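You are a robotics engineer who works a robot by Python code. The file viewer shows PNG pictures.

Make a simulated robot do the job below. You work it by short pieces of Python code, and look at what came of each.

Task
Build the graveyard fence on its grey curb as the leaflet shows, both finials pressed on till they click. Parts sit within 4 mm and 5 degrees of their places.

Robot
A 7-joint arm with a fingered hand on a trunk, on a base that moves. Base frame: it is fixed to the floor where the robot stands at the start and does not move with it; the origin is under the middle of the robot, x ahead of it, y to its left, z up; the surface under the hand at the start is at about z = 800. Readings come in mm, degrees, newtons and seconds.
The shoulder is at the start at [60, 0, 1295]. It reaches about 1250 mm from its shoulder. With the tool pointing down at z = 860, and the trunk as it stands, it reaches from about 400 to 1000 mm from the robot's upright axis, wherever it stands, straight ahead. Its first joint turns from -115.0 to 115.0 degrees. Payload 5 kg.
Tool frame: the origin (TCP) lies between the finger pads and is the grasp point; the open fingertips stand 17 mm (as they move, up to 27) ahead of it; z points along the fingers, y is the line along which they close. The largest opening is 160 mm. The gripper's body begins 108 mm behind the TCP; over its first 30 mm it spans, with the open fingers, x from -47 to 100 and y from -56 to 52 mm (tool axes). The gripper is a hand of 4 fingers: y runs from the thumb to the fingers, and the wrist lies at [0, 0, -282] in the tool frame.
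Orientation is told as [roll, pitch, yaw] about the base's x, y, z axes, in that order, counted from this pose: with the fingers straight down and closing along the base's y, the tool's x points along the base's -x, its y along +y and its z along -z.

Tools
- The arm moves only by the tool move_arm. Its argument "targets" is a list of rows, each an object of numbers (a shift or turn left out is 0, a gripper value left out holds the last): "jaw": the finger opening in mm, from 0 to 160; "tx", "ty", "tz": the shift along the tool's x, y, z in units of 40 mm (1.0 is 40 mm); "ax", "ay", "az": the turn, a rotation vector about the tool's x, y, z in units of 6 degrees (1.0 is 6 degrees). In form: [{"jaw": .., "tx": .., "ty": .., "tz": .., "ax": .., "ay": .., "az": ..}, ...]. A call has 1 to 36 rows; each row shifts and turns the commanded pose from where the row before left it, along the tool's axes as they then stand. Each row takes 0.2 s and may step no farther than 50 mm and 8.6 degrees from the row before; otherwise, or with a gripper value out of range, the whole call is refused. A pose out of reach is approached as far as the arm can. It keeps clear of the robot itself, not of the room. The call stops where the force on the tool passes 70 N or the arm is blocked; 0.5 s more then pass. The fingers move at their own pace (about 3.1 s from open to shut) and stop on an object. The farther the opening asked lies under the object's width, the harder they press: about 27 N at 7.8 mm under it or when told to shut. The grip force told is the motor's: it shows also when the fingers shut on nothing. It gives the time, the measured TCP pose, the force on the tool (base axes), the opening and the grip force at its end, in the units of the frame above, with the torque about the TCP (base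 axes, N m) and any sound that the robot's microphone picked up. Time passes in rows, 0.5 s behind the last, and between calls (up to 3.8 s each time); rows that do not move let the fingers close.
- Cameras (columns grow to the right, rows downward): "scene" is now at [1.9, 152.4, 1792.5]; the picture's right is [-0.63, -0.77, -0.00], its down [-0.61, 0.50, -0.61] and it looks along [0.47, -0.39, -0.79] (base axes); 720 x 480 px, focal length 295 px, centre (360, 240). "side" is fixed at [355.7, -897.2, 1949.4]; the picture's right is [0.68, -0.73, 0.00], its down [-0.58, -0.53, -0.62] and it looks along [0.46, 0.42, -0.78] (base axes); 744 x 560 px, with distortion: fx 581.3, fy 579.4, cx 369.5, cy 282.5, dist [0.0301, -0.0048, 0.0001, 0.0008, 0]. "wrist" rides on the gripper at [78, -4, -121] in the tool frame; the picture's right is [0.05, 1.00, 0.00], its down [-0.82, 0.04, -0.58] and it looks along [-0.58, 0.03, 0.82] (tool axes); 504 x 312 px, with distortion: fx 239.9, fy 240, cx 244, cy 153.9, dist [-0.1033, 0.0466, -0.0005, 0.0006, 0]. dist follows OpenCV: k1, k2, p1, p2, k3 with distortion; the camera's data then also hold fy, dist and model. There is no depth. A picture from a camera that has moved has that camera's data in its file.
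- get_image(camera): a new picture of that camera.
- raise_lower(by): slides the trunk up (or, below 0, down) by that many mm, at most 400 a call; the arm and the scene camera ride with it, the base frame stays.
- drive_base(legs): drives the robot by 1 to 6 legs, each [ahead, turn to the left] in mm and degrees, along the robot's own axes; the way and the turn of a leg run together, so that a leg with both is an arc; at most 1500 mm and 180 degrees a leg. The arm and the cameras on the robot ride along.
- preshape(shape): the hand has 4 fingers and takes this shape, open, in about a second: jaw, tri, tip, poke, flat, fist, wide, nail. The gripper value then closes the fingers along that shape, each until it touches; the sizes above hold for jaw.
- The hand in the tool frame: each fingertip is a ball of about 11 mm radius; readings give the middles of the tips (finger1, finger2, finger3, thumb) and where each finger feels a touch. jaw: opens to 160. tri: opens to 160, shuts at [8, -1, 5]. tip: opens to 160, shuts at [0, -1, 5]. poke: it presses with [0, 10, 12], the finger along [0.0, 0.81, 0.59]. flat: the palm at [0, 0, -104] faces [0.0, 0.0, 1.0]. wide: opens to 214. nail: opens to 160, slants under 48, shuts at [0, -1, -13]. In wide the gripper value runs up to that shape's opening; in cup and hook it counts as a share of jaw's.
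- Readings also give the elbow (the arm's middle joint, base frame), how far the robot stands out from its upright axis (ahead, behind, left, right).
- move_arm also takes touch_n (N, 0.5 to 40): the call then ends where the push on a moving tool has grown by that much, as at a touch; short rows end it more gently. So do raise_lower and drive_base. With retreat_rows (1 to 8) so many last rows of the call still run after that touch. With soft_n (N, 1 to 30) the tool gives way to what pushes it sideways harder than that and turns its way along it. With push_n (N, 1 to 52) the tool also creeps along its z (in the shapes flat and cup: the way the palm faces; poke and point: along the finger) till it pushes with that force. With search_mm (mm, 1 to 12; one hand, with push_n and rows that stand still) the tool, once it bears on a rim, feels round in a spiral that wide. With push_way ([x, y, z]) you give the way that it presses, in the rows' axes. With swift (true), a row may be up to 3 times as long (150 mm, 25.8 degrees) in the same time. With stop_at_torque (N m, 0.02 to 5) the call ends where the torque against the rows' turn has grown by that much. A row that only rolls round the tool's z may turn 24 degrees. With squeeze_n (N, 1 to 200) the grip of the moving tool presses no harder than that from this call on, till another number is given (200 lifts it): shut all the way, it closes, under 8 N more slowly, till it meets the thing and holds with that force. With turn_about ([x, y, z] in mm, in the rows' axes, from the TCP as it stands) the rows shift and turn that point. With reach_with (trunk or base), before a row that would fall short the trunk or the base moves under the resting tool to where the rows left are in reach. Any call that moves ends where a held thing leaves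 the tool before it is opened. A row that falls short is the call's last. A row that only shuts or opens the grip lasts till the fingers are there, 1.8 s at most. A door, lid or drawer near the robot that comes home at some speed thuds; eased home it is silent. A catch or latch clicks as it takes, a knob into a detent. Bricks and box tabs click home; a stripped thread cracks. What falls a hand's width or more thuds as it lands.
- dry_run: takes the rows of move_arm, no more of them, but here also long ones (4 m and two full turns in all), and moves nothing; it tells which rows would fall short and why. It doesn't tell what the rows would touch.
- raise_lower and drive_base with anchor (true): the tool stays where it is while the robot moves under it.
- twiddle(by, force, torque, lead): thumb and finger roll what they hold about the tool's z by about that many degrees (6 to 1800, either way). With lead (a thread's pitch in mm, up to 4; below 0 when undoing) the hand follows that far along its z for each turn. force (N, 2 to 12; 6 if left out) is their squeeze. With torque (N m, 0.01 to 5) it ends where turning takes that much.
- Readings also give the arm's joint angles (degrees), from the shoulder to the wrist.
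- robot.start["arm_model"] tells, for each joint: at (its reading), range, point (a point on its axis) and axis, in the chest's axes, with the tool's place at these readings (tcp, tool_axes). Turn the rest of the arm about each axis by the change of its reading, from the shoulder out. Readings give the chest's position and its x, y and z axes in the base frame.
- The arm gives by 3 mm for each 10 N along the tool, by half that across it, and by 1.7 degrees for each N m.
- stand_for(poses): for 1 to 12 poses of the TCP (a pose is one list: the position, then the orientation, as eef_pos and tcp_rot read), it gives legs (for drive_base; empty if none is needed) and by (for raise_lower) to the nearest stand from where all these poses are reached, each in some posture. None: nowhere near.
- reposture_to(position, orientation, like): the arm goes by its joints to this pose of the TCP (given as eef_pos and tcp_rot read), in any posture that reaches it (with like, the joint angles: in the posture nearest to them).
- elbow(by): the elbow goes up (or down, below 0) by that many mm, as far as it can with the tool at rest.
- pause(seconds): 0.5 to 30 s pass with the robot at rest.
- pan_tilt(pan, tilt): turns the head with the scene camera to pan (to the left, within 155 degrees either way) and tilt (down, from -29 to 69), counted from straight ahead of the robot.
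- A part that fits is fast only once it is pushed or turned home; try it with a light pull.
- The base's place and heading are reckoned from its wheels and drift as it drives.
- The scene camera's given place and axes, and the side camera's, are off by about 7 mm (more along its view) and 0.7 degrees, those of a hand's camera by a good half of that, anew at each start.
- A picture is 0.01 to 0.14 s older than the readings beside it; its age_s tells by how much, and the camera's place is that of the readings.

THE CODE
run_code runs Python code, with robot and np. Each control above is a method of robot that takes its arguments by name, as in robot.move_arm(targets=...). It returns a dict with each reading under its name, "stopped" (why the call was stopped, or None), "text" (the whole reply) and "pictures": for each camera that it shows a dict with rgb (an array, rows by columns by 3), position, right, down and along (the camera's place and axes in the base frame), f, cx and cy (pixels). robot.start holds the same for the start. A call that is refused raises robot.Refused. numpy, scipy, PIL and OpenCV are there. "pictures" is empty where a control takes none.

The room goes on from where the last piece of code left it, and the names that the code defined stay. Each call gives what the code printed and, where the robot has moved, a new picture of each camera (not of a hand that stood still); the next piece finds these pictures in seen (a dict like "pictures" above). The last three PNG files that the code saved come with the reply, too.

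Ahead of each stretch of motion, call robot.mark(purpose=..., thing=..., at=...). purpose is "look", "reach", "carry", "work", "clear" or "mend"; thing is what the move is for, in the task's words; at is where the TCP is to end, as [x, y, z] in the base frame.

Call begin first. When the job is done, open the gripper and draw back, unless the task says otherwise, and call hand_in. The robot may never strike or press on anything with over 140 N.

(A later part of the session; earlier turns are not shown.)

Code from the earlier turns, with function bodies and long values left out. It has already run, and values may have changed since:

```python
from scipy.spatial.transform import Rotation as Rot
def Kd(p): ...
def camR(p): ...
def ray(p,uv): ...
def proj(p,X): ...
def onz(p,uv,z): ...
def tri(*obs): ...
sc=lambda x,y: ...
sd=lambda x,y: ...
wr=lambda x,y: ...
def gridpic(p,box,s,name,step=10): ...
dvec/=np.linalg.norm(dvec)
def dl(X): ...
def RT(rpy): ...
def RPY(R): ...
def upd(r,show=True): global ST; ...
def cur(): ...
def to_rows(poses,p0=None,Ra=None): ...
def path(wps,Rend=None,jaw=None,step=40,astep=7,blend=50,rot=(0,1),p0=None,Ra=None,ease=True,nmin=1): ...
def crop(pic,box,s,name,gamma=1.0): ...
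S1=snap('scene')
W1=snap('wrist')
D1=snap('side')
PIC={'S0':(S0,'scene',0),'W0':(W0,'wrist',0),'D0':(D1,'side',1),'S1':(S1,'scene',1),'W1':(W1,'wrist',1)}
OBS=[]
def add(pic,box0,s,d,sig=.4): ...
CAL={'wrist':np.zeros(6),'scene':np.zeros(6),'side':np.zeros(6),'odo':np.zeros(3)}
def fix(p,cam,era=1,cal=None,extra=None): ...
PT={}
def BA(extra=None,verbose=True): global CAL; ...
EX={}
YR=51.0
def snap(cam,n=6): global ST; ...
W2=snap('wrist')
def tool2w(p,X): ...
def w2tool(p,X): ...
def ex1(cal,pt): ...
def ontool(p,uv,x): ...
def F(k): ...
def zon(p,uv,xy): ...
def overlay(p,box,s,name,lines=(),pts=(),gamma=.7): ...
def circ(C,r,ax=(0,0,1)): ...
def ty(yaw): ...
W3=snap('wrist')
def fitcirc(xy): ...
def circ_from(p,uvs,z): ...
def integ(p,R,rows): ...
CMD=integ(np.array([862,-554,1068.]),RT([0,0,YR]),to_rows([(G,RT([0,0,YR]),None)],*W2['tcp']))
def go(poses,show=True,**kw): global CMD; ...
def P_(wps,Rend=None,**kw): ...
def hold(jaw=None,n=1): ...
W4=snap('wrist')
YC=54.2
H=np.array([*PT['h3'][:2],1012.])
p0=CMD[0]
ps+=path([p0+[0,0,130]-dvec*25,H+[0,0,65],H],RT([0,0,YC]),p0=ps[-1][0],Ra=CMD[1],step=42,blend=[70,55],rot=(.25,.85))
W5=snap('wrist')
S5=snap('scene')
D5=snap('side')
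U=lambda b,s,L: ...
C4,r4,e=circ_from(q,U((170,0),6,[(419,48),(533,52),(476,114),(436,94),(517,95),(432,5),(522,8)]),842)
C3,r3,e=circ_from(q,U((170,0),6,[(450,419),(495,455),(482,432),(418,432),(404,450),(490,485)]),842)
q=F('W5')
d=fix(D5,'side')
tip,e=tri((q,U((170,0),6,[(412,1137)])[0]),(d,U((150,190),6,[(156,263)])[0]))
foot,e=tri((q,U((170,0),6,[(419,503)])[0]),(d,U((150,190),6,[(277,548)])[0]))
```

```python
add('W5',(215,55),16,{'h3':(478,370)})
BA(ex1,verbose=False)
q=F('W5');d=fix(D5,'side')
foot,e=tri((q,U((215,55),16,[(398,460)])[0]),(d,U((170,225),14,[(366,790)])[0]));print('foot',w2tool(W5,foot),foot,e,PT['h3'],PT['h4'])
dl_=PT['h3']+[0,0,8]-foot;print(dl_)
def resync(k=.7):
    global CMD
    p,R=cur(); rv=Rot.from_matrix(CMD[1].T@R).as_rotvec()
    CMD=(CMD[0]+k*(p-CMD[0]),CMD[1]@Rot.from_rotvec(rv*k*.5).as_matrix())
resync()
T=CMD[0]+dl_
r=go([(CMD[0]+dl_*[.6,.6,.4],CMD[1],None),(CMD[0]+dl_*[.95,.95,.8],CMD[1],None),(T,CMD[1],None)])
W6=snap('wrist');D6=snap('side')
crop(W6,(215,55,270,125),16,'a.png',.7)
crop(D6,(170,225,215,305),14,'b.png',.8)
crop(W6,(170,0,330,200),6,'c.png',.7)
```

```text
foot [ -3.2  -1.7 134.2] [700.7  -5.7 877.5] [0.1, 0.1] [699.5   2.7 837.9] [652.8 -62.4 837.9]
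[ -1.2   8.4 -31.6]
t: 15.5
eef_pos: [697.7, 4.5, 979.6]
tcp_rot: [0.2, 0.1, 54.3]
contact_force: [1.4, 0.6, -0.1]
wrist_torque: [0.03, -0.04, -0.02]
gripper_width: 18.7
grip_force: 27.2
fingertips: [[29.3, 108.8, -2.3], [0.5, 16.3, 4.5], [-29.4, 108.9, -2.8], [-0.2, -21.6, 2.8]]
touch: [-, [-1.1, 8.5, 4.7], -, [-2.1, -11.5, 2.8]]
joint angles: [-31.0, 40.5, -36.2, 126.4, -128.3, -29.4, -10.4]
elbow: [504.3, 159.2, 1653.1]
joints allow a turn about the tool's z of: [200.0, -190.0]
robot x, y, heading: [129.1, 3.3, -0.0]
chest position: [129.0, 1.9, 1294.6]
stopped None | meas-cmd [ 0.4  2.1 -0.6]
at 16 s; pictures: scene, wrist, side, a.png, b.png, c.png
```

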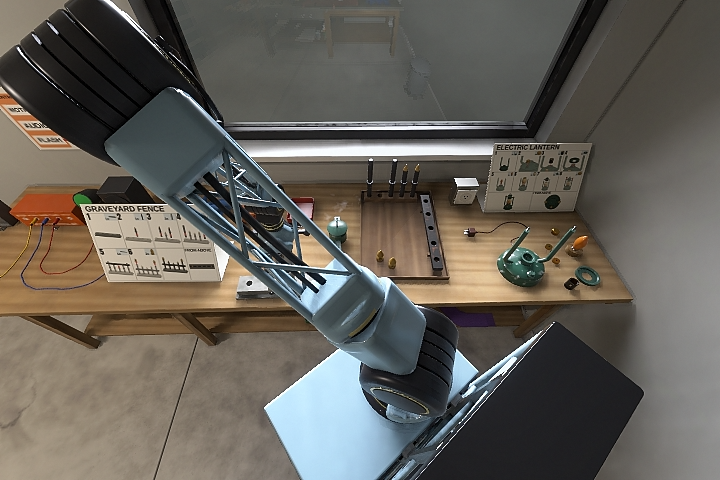

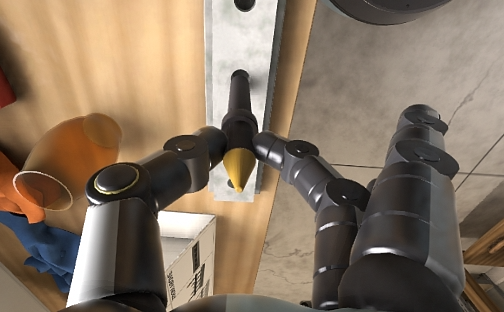

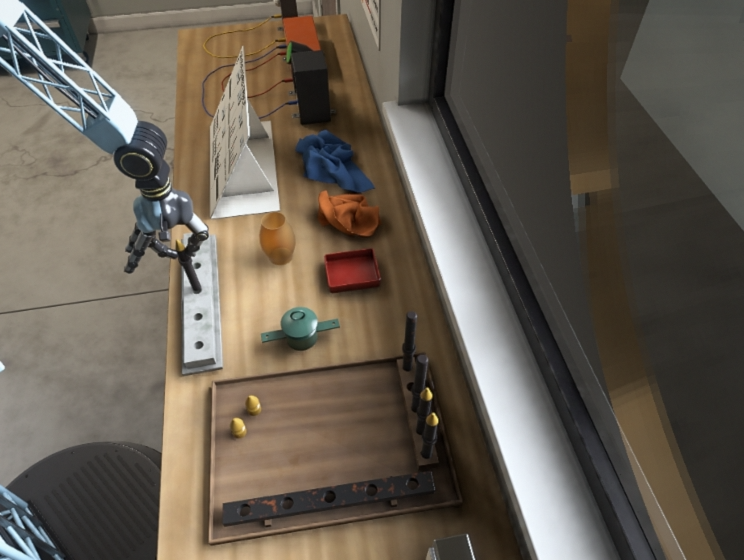

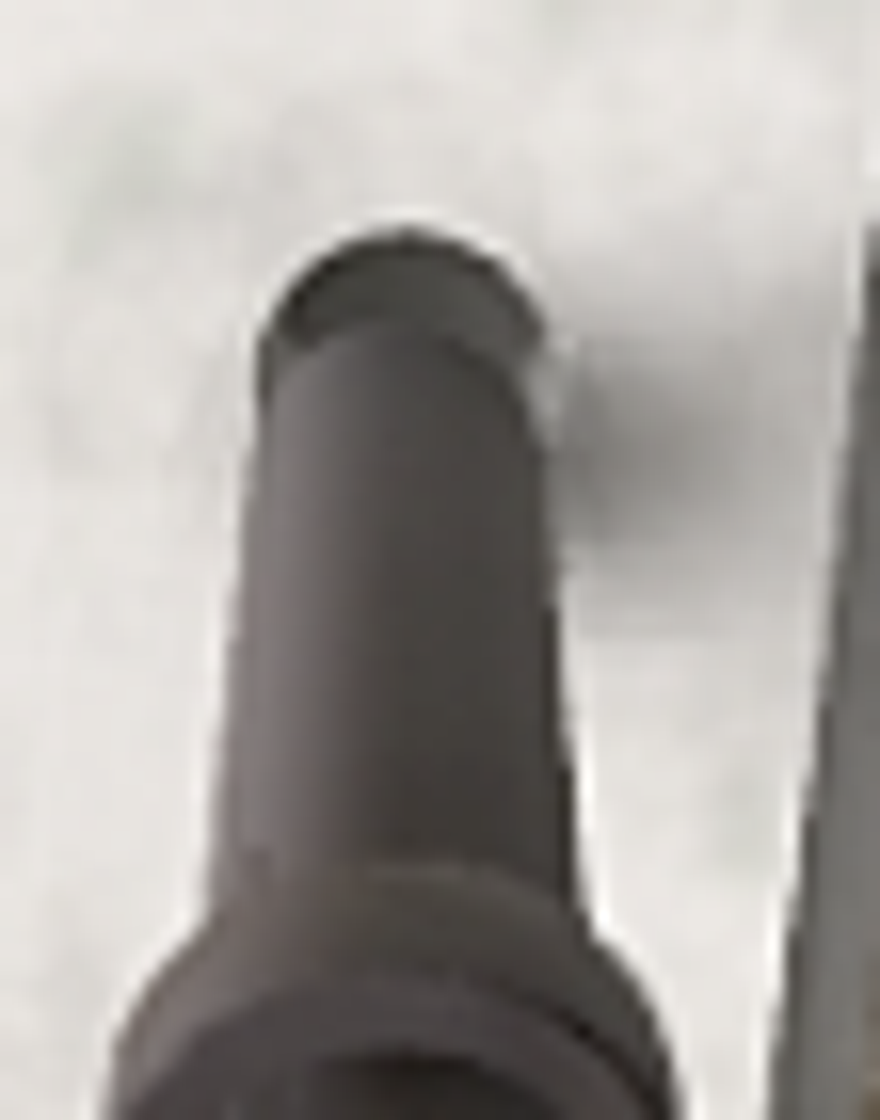

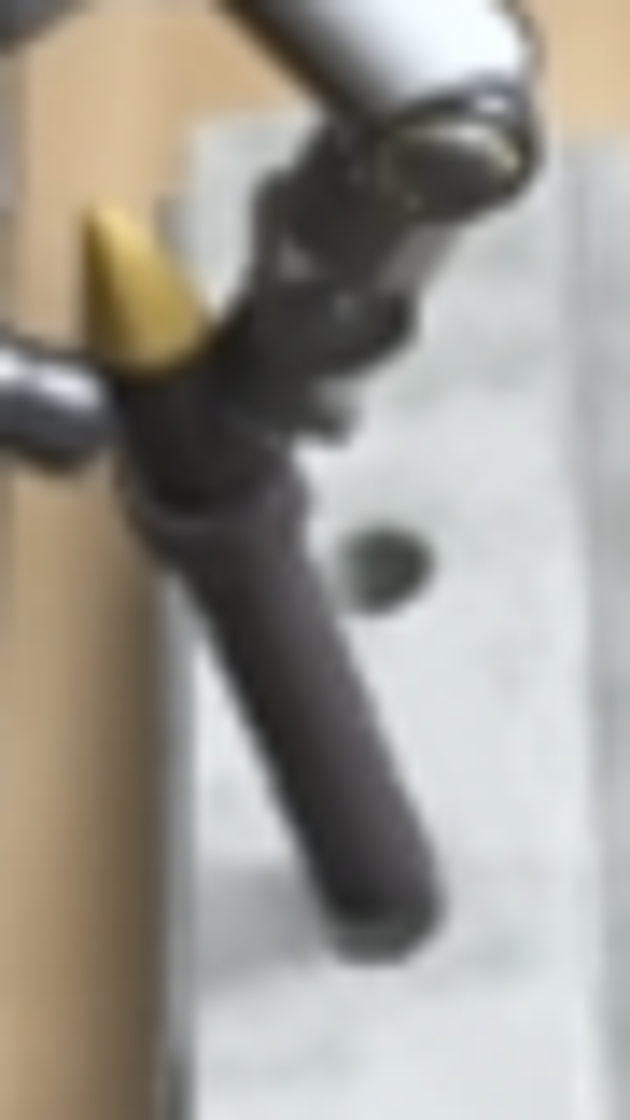

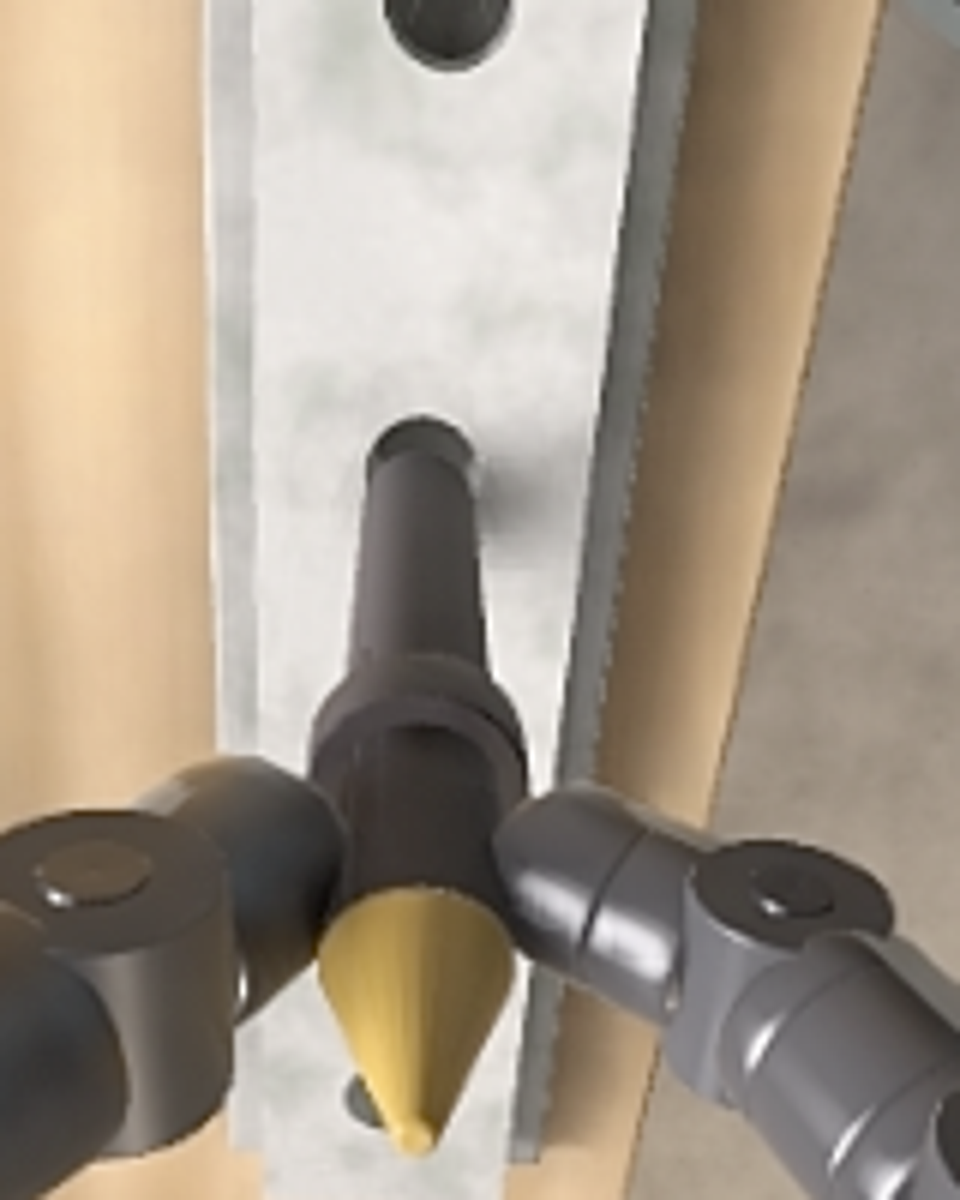

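```python
PIC['W6']=(W6,'wrist',1)
add('W6',(215,55),16,{'h3':(405,378)})
q=fix(W6,'wrist')
C4,r4,e=circ_from(q,U((170,0),6,[(383,3),(515,3),(449,74),(402,52),(497,54)]),838);print(C4,r4,e)
OBS.append(('W6','h4',proj(q,C4)[0],.6))
BA(ex1,verbose=False);print({k:v.round(2).tolist() for k,v in CAL.items()},EX['W5'],EX['W6'])
q=F('W6');d=fix(D6,'side')
foot,e=tri((q,U((215,55),16,[(398,460)])[0]),(d,U((170,225),14,[(386,888)])[0]));print('foot',w2tool(W6,foot),foot,e,PT['h3'],PT['h4'])
for z in (843,846,849): print(z,W6['tcp'][1].T@(PT['h3']-onz(q,U((215,55),16,[(398,460)])[0],z)))
```

```text
[655.1 -61.9 838. ] 10.745780267299972 [ 0.1 -0.1 -0.1 -0.   0.2]
{'wrist': [2.25, -2.27, -10.87, 0.11, -0.21, 0.71], 'scene': [-2.69, 1.45, 1.8, 0.2, -0.09, 0.94], 'side': [-1.17, 2.64, -3.93, -0.16, 0.29, -0.34], 'odo': [-1.22, 1.55, -0.09]} [-0.5 -0.   0.  -0.   0.1  0. ] [ 0.4 -0.1 -0.2 -0.  -0.  -0. ]
foot [ -5.7  -4.1 142.6] [703.8   6.9 837. ] [0.3, 0.3] [700.3   2.4 837.2] [653.6 -62.6 837.2]
843 [3.7 0.5 5.8]
846 [2.7 0.5 8.8]
849 [ 1.6  0.5 11.8]
at 16 s; pictures: none, as the robot has not moved
```

```python
resync()
robot.mark(purpose="carry",thing="short middle picket",at=[696,3,945])
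p0=CMD[0]+CMD[1]@np.array([2.4,.4,0])
ps=[(p0-[0,0,z],CMD[1],None) for z in [2,6]+list(range(10,47,4))]
r=go(ps,touch_n=6)
W7=snap('wrist');D7=snap('side')
crop(W7,(170,0,330,200),6,'c.png',.7)
```

```text
t: 18.1
eef_pos: [695.3, 1.3, 947.5]
tcp_rot: [0.2, 0.1, 54.3]
contact_force: [0.5, 0.3, 2.3]
wrist_torque: [-0.01, 0.03, -0.01]
gripper_width: 19.1
grip_force: 27.4
fingertips: [[29.3, 108.8, -2.3], [0.5, 16.3, 4.5], [-29.4, 108.9, -2.8], [-0.2, -21.6, 2.8]]
touch: [-, [-0.6, 9.4, 5.1], -, [-2.4, -12.7, 2.9]]
joint angles: [-27.0, 43.0, -31.4, 126.3, -124.8, -25.7, -13.8]
elbow: [526.9, 147.9, 1633.3]
joints allow a turn about the tool's z of: [200.0, -190.0]
robot x, y, heading: [129.1, 3.3, -0.0]
chest position: [128.9, 1.9, 1294.7]
stopped in row 11: the force on the tool changed by as much as was asked; the commanded pose now lies on the row's line, as far along as the tool got
stopped stopped in row 11: the force on the tool changed by as much as was asked; the commanded pose now lies on the row's line, as far along as the tool got | meas-cmd [0. 0. 0.]
at 18 s; pictures: scene, wrist, side, c.png
```

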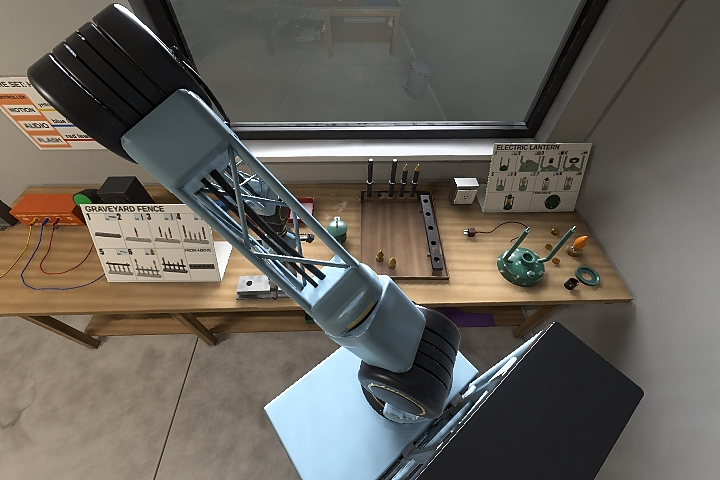

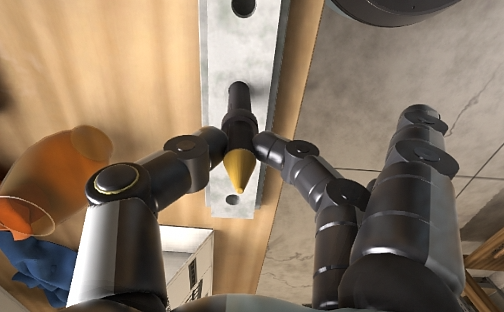

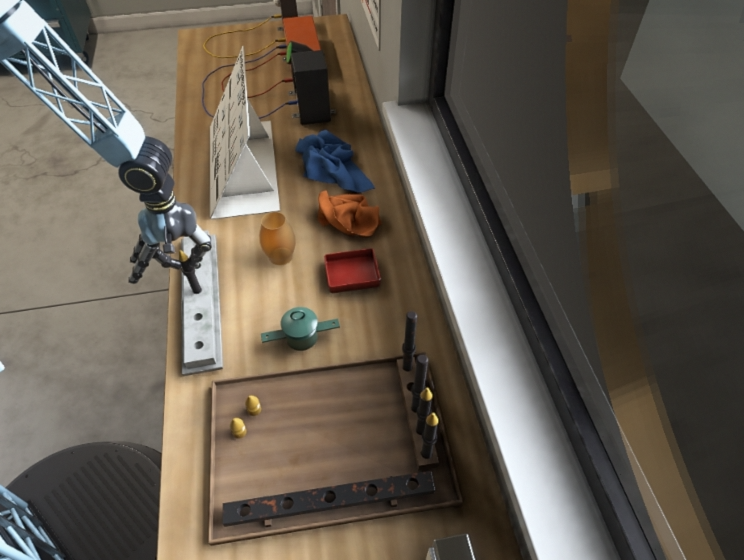

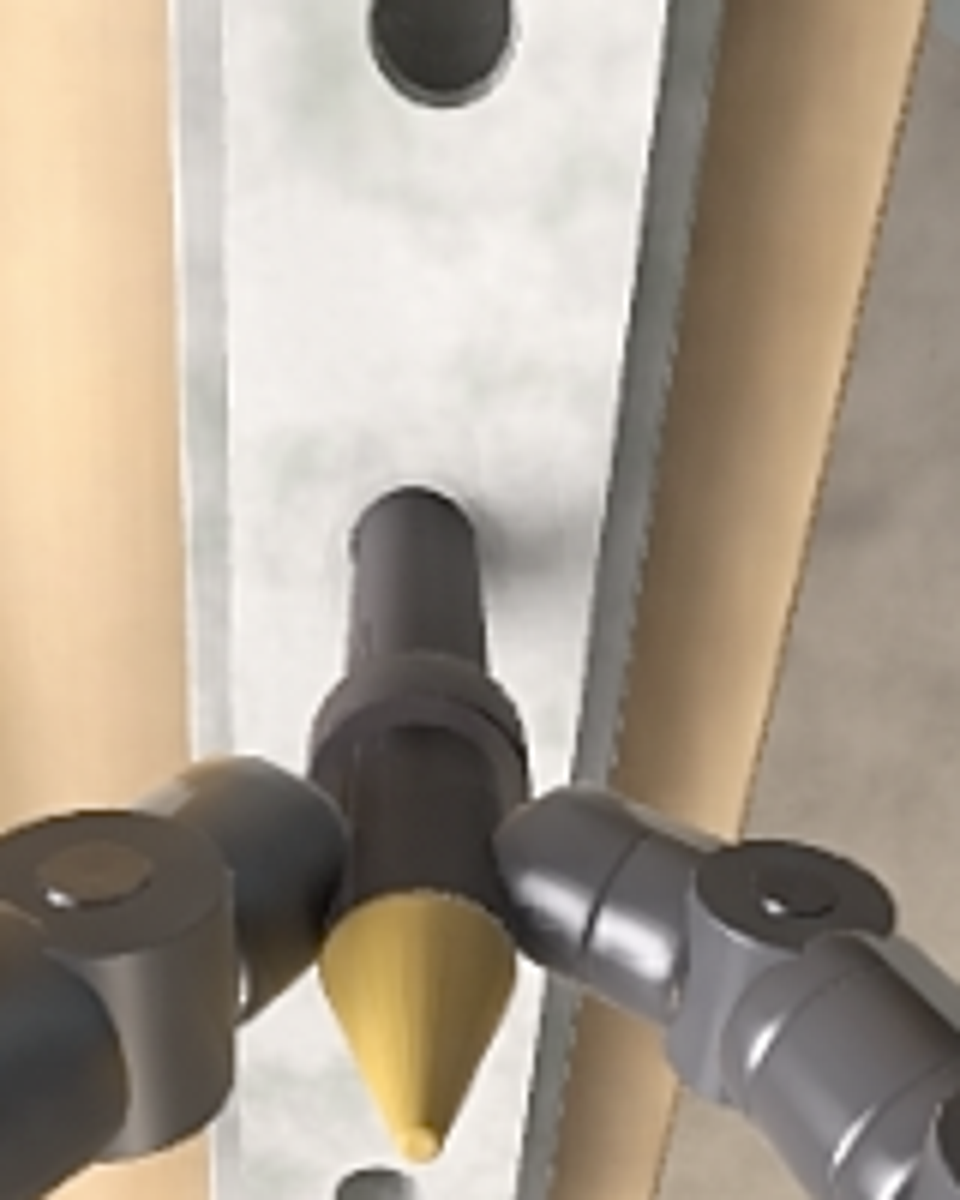

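```python
CMD=(CMD[0],RT([0,0,YC]))
def go(poses,show=True,**kw):
    global CMD
    rows=to_rows(poses,*CMD); start=CMD
    r=upd(robot.move_arm(targets=rows,**kw),False)
    m=cur()
    if r['stopped']:
        pp=[start]+[(p[0],p[1]) for p in poses]; best=None
        for (a,Ra),(b,Rb) in zip(pp,pp[1:]):
            d=b-a; t=np.clip((m[0]-a)@d/(d@d+1e-9),0,1); X=a+t*d; e=np.linalg.norm(X-m[0])
            if best is None or e<best[0]: best=(e,X,Ra@Rot.from_rotvec(t*Rot.from_matrix(Ra.T@Rb).as_rotvec()).as_matrix())
        CMD=best[1:]
    elif 'push_n' in kw or 'soft_n' in kw: CMD=m
    else: CMD=(np.array(poses[-1][0],float),poses[-1][1])
    if show:
        print('\n'.join(l for l in r['text'].split('\n') if not l.startswith(('trunk tr','stands out','chest','head pan','shape','robot x','joints allow','elbow'))))
        print('meas-cmd',m[0]-CMD[0])
    return r
def resync(k=.6):
    global CMD
    CMD=(CMD[0]+k*(cur()[0]-CMD[0]),CMD[1])
print('globe top',tri((fix(S1,'scene'),(267,222)),(fix(D1,'side'),(273,221))), 'leaflet corner',dl(onz(fix(D1,'side'),(211,218),803)),dl(onz(fix(D1,'side'),(280,210),803)))
robot.mark(purpose="clear",thing="short middle picket",at=[696,2,1020])
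def release_and_reach(name,thing,zclear):
    p0=CMD[0].copy()
    ps=hold(46,3)
    ps+=[(p0+[0,0,z],CMD[1],46) for z in (12,40)]
    G=np.array([*PT[name][:2],942.])+ty(YR)*1.5
    ps+=path([p0*[1,1,0]+[0,0,zclear+45],G*[1,1,0]+[0,0,1100],G],RT([0,0,YR]),jaw=46,p0=ps[-1][0],Ra=CMD[1],step=45,blend=[45,55],rot=(.15,.75))
    print(len(ps),G)
    return ps,G
ps,G=release_and_reach('p5','long picket',1015)
print(np.array([dl(p[0]) for p in ps]))
```

```text
globe top (array([927.4, -37.2, 931.8]), [1.0, 1.0]) leaflet corner [ 571.1 -714.6  803. ] [ 761.8 -715.   803. ]
26 [ 757.4 -665.   942. ]
[[ 544.8 -432.   947.5]
 [ 544.8 -432.   947.5]
 [ 544.8 -432.   947.5]
 [ 544.8 -432.   959.5]
 [ 544.8 -432.   987.5]
 [ 544.8 -432.  1007.5]
 [ 549.8 -426.8 1044.1]
 [ 576.3 -399.  1062.7]
 [ 606.9 -366.9 1065.4]
 [ 637.5 -334.7 1068. ]
 [ 668.2 -302.6 1070.7]
 [ 698.8 -270.5 1073.3]
 [ 729.4 -238.3 1076. ]
 [ 760.1 -206.2 1078.6]
 [ 790.7 -174.1 1081.3]
 [ 821.3 -141.9 1084. ]
 [ 852.  -109.8 1086.6]
 [ 882.6  -77.6 1089.3]
 [ 913.2  -45.5 1091.9]
 [ 943.9  -13.4 1094.6]
 [ 974.5   18.8 1096.8]
 [1001.    46.6 1078.5]
 [1006.6   52.4 1035.4]
 [1006.6   52.4  990.9]
 [1006.6   52.4  957.6]
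 [1006.6   52.4  942. ]]
at 18 s; pictures: none, as the robot has not moved
```

```python
def release(thing,ztop,jaw=46):
    p0=CMD[0].copy(); T=np.array([p0[0],p0[1],ztop])
    robot.mark(purpose="clear",thing=thing,at=T.round().tolist())
    return go(hold(jaw,3)+P_([T],step=35,jaw=jaw),show=False)
def reach_rack(name,thing):
    G=np.array([*PT[name][:2],942.])+ty(YR)*1.5
    robot.mark(purpose="reach",thing=thing,at=G.round().tolist())
    p0=CMD[0]; u=(G-p0)*[1,1,0]; u/=np.linalg.norm(u)
    return go(P_([p0*[1,1,0]+u*60+[0,0,max(1070,p0[2]+25)],G*[1,1,0]+[0,0,1100],G],RT([0,0,YR]),jaw=46,step=45,blend=[50,55],rot=(.05,.7)))
r=release('short middle picket',1015); print(r['stopped'],r['eef_pos'])
r=reach_rack('p5','long picket')
W8=snap('wrist');D8=snap('side');S8=snap('scene')
def postlines(n,z0):
    xy=PT[n][:2]
    return [(circ([*xy,830],10.5),'lime'),(circ([*xy,912],14),'lime'),(circ([*xy,z0],10),'cyan')]
overlay(fix(W8,'wrist'),(170,20,330,280),4.6,'a.png',lines=postlines('p5',979),pts=[(PT['p5'],'red','')],gamma=.5)
crop(D8,(170,225,235,375),8,'b.png',.8)
```

```text
None [694.6, 4.3, 1015.2]
t: 25.1
eef_pos: [755.7, -664.5, 942.2]
tcp_rot: [0.0, 0.0, 51.3]
contact_force: [0.7, 1.0, 0.4]
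wrist_torque: [0.01, 0.02, -0.01]
gripper_width: 46.3
grip_force: 0.1
fingertips: [[30.1, 125.0, -14.5], [0.6, 34.1, 6.5], [-30.3, 124.9, -14.7], [1.2, -36.0, 4.3]]
joint angles: [31.4, 72.4, -40.4, 59.5, -135.6, -61.9, -32.0]
meas-cmd [-1.7  0.5  0.2]
at 25 s; pictures: scene, wrist, side, a.png, b.png
```

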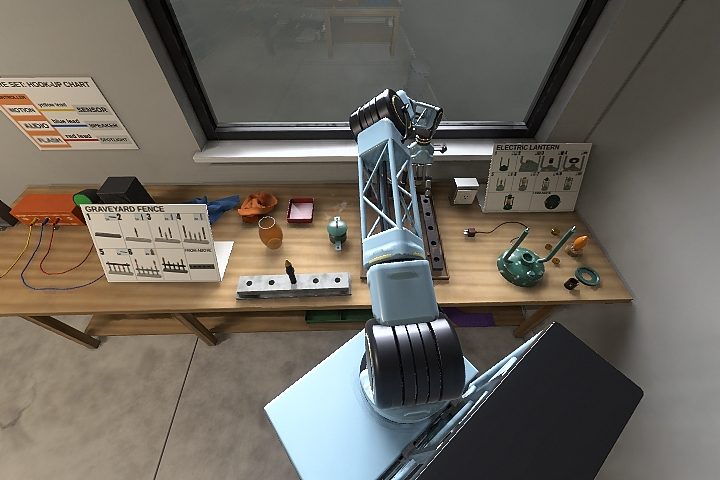

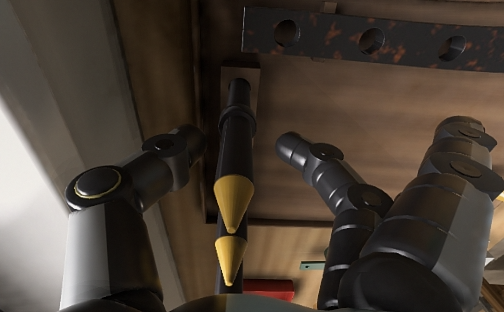

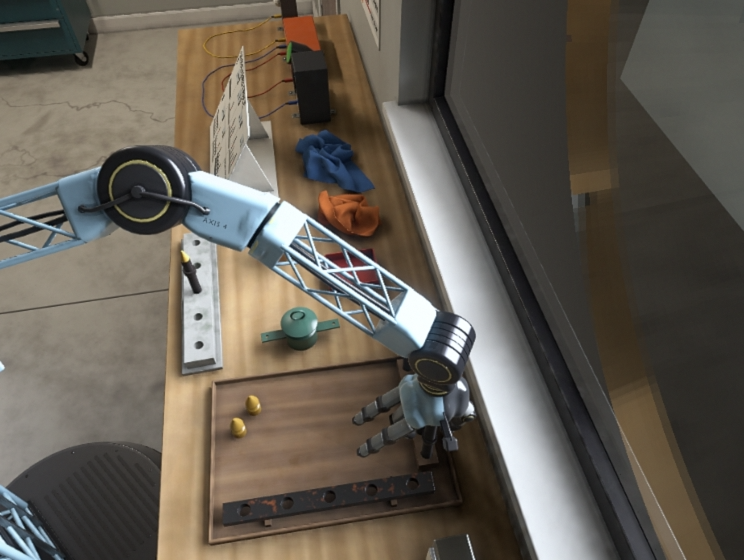

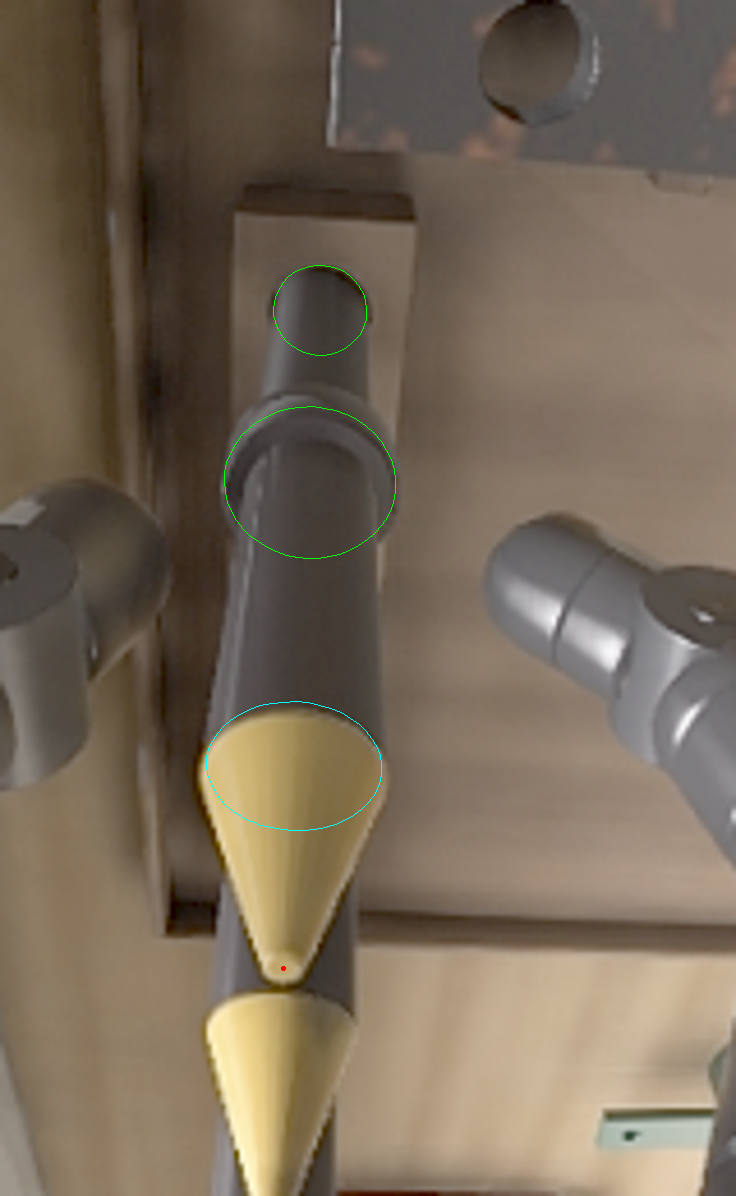

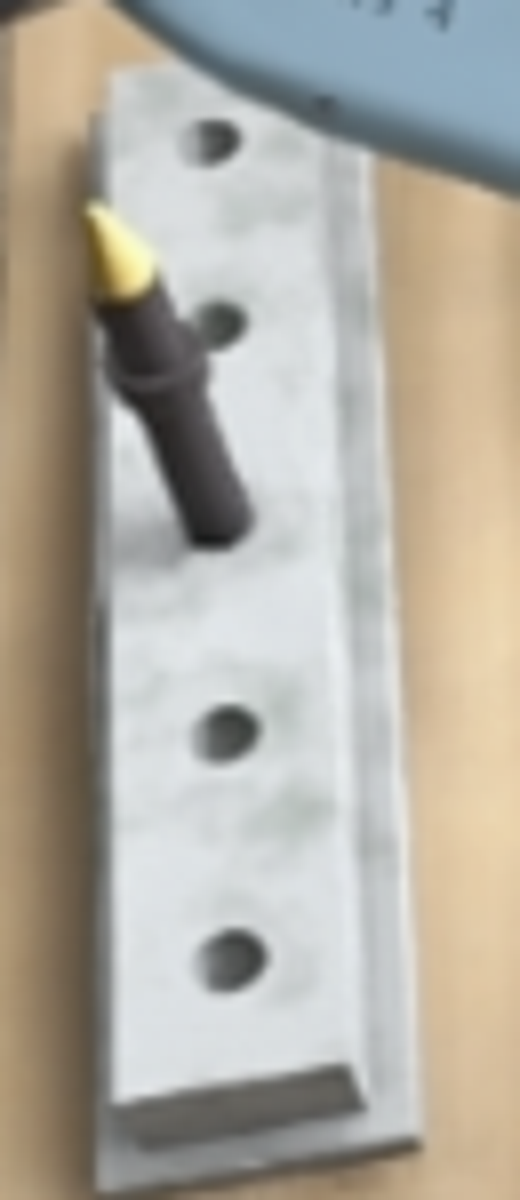

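```python
WS=[W1,W2,W3,W4,W5,W6,W7,W8]
CT=np.mean([w2tool(w,w['position']) for w in WS],axis=0)
CR=Rot.from_matrix([camR(w)@w['tcp'][1] for w in WS]).mean().as_matrix()
print(CT,CR.round(3).tolist(),np.std([w2tool(w,w['position']) for w in WS],axis=0))
def camtool(w):
    R=camR(w).T@CR; return np.array(w['position'])-R@CT,R
def intool(w,X):
    p,R=camtool(w); return R.T@(np.array(X,float)-p)
def toolcam(w):
    q=dict(w); q.update(position=CT,right=CR[0],down=CR[1],along=CR[2]); return fix(q,'wrist')
PIC['W8']=(W8,'wrist',1)
add('W8',(170,20),4.6,{'p5':(283,968),'r5':(540,62),'rc4':(332,147)})
crop(W8,(200,0,504,312),4,'a.png',.5)
off=intool(W8,[*PT['p5'][:2],937]);print(off)
def trim_close(off,thing):
    T=CMD[0]+CMD[1]@np.array([off[0]-0,off[1]+1.7,0])
    robot.mark(purpose="reach",thing=thing,at=T.round().tolist())
    return go([(T,CMD[1],34),(T,CMD[1],0),(T,CMD[1],0)])
r=trim_close(off,'long picket')
W9=snap('wrist')
crop(W9,(170,20,330,280),4.6,'b.png',.5)
```

```text
[  78.7   -4.5 -121.5] [[0.052, 0.999, -0.0], [-0.815, 0.042, -0.577], [-0.577, 0.03, 0.817]] [0.7 1.3 0.8]
[ 0.2 -3.1  5.2]
t: 27.3
eef_pos: [758.2, -664.1, 940.9]
tcp_rot: [0.0, 0.0, 51.3]
contact_force: [0.2, 0.2, 0.2]
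mean force: [0.35, 0.19, 0.21]
wrist_torque: [0.04, 0.01, -0.01]
gripper_width: 17.6
grip_force: 27.2
fingertips: [[30.2, 108.4, -2.5], [-0.2, 16.6, 5.3], [-29.5, 107.1, -2.4], [0.5, -20.2, 3.3]]
touch: [-, [1.7, 9.8, 4.9], -, [1.8, -10.3, 4.0]]
joint angles: [31.5, 72.7, -40.4, 58.9, -135.6, -62.1, -31.7]
meas-cmd [-0.1  1.9 -1.1]
at 27 s; pictures: scene, wrist, side, a.png, b.png
```

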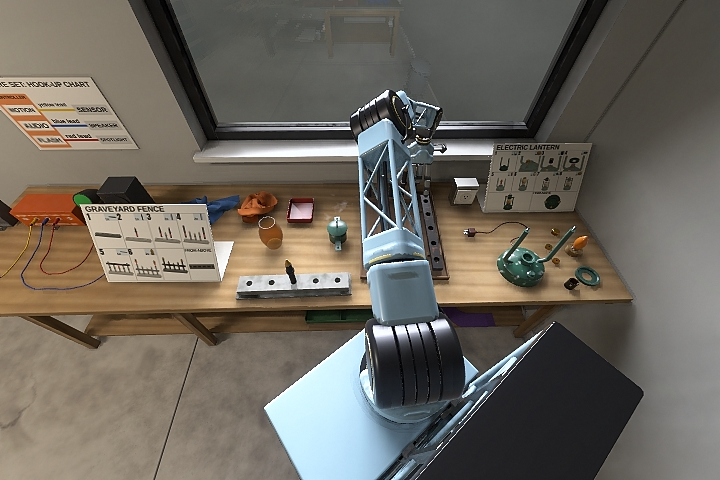

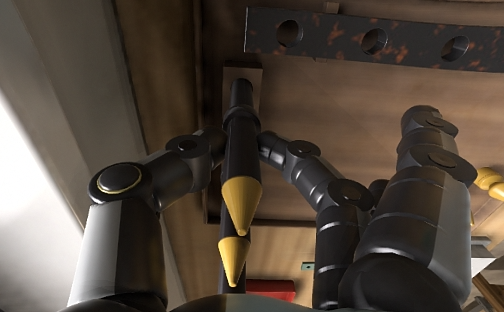

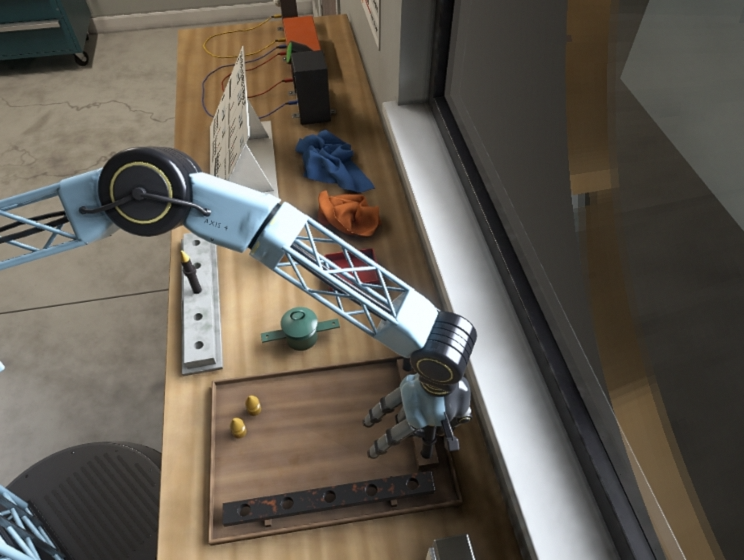

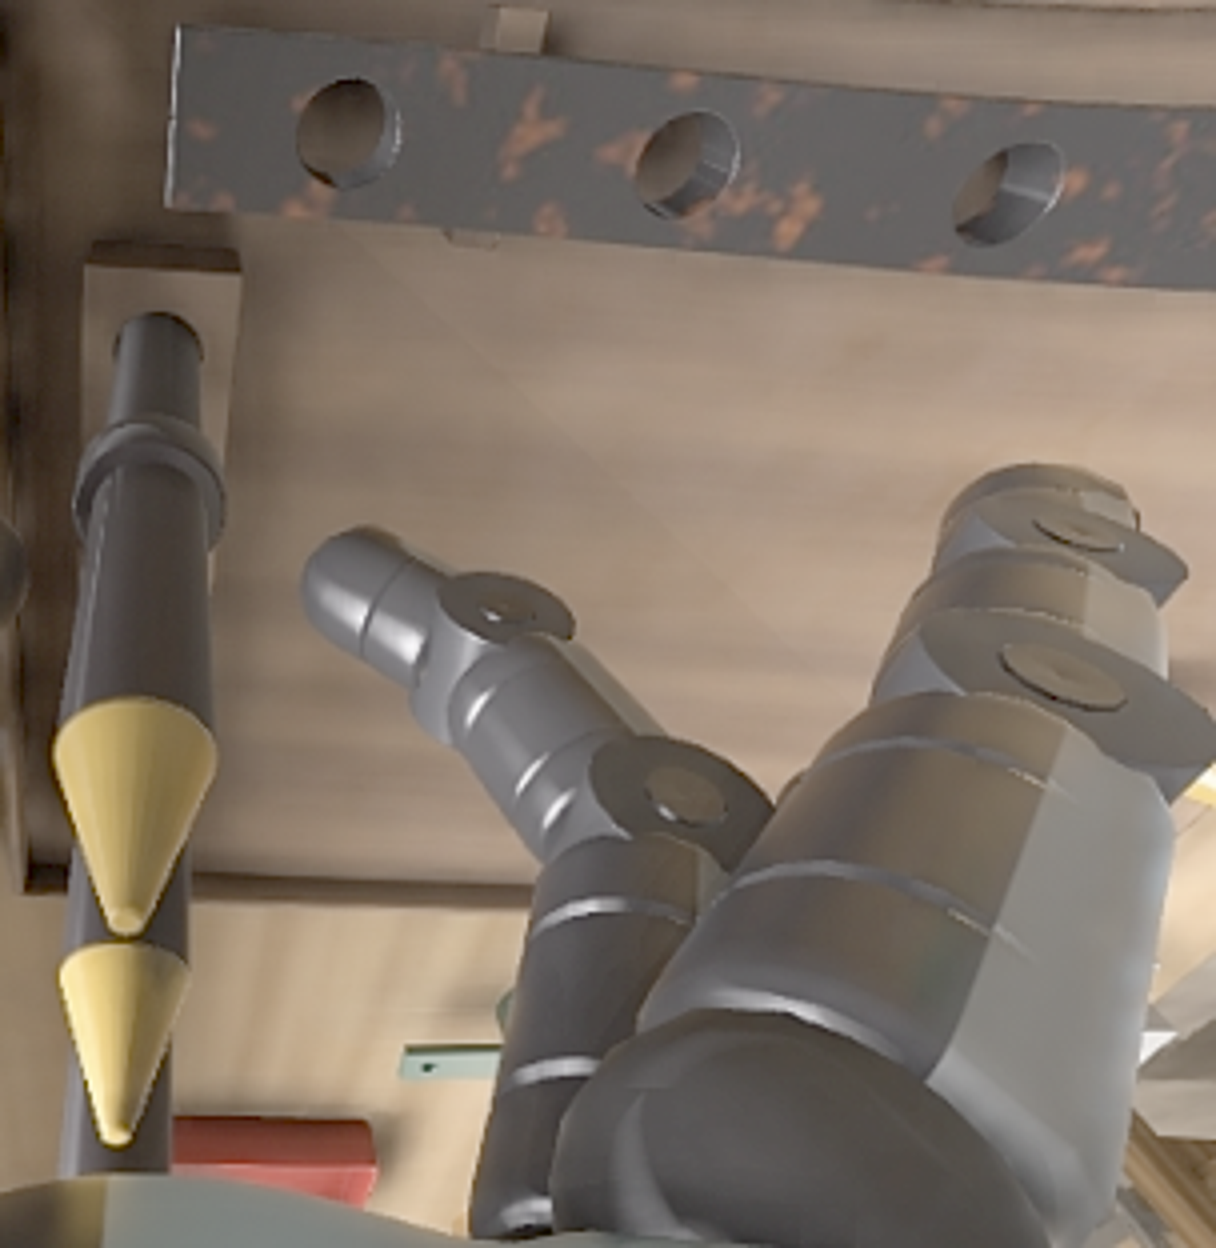

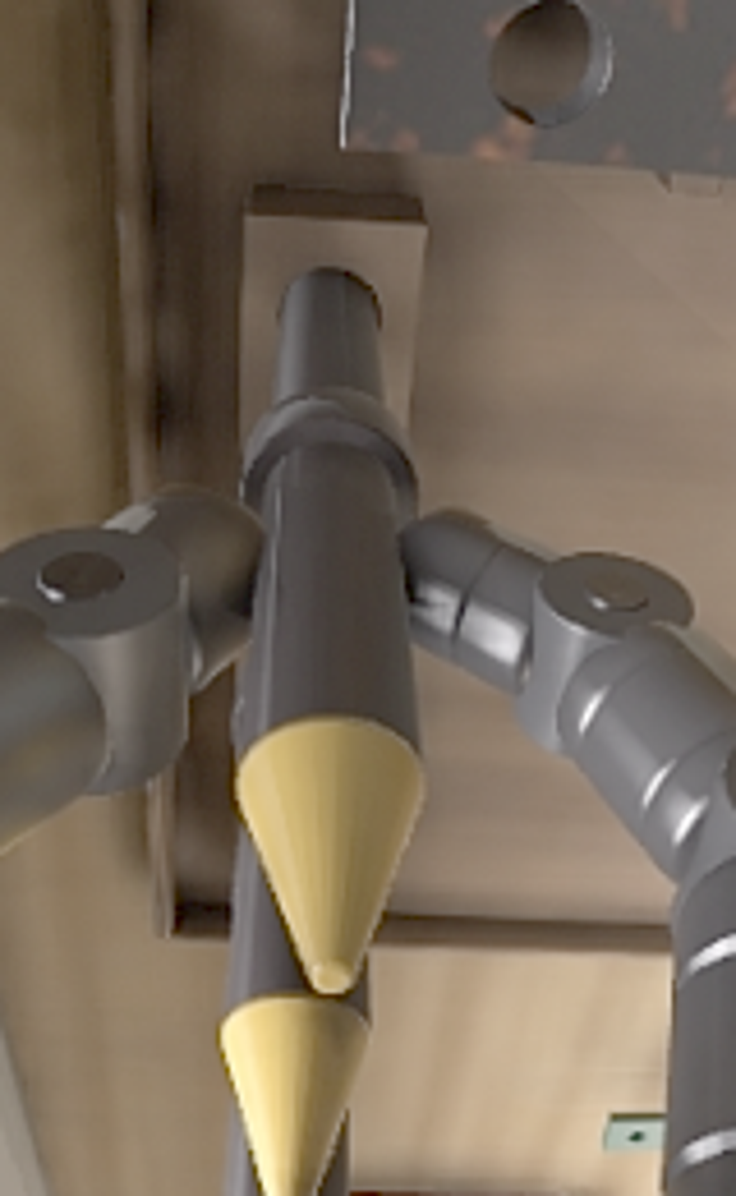

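```python
def carry_post(h,thing,zc=1080):
    H=np.array([*PT[h][:2],983.])+ty(YC)*.7
    robot.mark(purpose="carry",thing=thing,at=[round(H[0]),round(H[1]),947])
    p0=CMD[0]
    ps=[(p0+[0,0,z],CMD[1],None) for z in(6,18,38)]
    A=p0-dvec*70; A[2]=zc
    B=H+dvec*12; B[2]=zc
    ps+=path([p0+[0,0,75],A,B,H+[0,0,25],H],RT([0,0,YC]),p0=ps[-1][0],Ra=CMD[1],step=42,blend=[35,50,50,15],rot=(.25,.8))
    return ps
ps=carry_post('h2','long picket')
print(np.array([dl(p[0]) for p in ps]).round().tolist())
r=go(ps)
W10=snap('wrist');D10=snap('side')
crop(W10,(215,55,270,125),16,'a.png',.7)
crop(W10,(170,0,330,260),4.6,'b.png',.7)
crop(D10,(160,190,235,305),10,'c.png',.8)
```

```text
[[1008.0, 53.0, 948.0], [1008.0, 53.0, 960.0], [1008.0, 53.0, 980.0], [1006.0, 53.0, 999.0], [992.0, 53.0, 1030.0], [961.0, 51.0, 1058.0], [929.0, 34.0, 1076.0], [904.0, 2.0, 1080.0], [881.0, -32.0, 1080.0], [858.0, -67.0, 1080.0], [835.0, -101.0, 1080.0], [812.0, -135.0, 1080.0], [788.0, -170.0, 1080.0], [765.0, -204.0, 1080.0], [742.0, -238.0, 1080.0], [719.0, -273.0, 1080.0], [696.0, -307.0, 1080.0], [673.0, -341.0, 1080.0], [650.0, -376.0, 1080.0], [627.0, -410.0, 1080.0], [604.0, -445.0, 1080.0], [581.0, -479.0, 1080.0], [558.0, -510.0, 1067.0], [547.0, -516.0, 1028.0], [544.0, -516.0, 997.0], [544.0, -516.0, 983.0]]
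t: 33.1
eef_pos: [749.1, 68.8, 982.3]
tcp_rot: [0.3, 0.1, 54.4]
contact_force: [0.6, 0.4, -0.8]
wrist_torque: [0.01, -0.02, 0.01]
gripper_width: 17.5
grip_force: 26.9
fingertips: [[30.0, 99.6, 3.2], [-0.2, 16.6, 5.3], [-29.3, 99.8, 2.8], [-0.6, -18.4, 2.7]]
touch: [-, [0.9, 10.0, 4.6], -, [2.6, -10.2, 3.2]]
joint angles: [-37.4, 43.9, -37.7, 118.7, -131.0, -34.4, 0.4]
meas-cmd [ 2.6  0.9 -0.7]
at 33 s; pictures: scene, wrist, side, a.png, b.png, c.png
```

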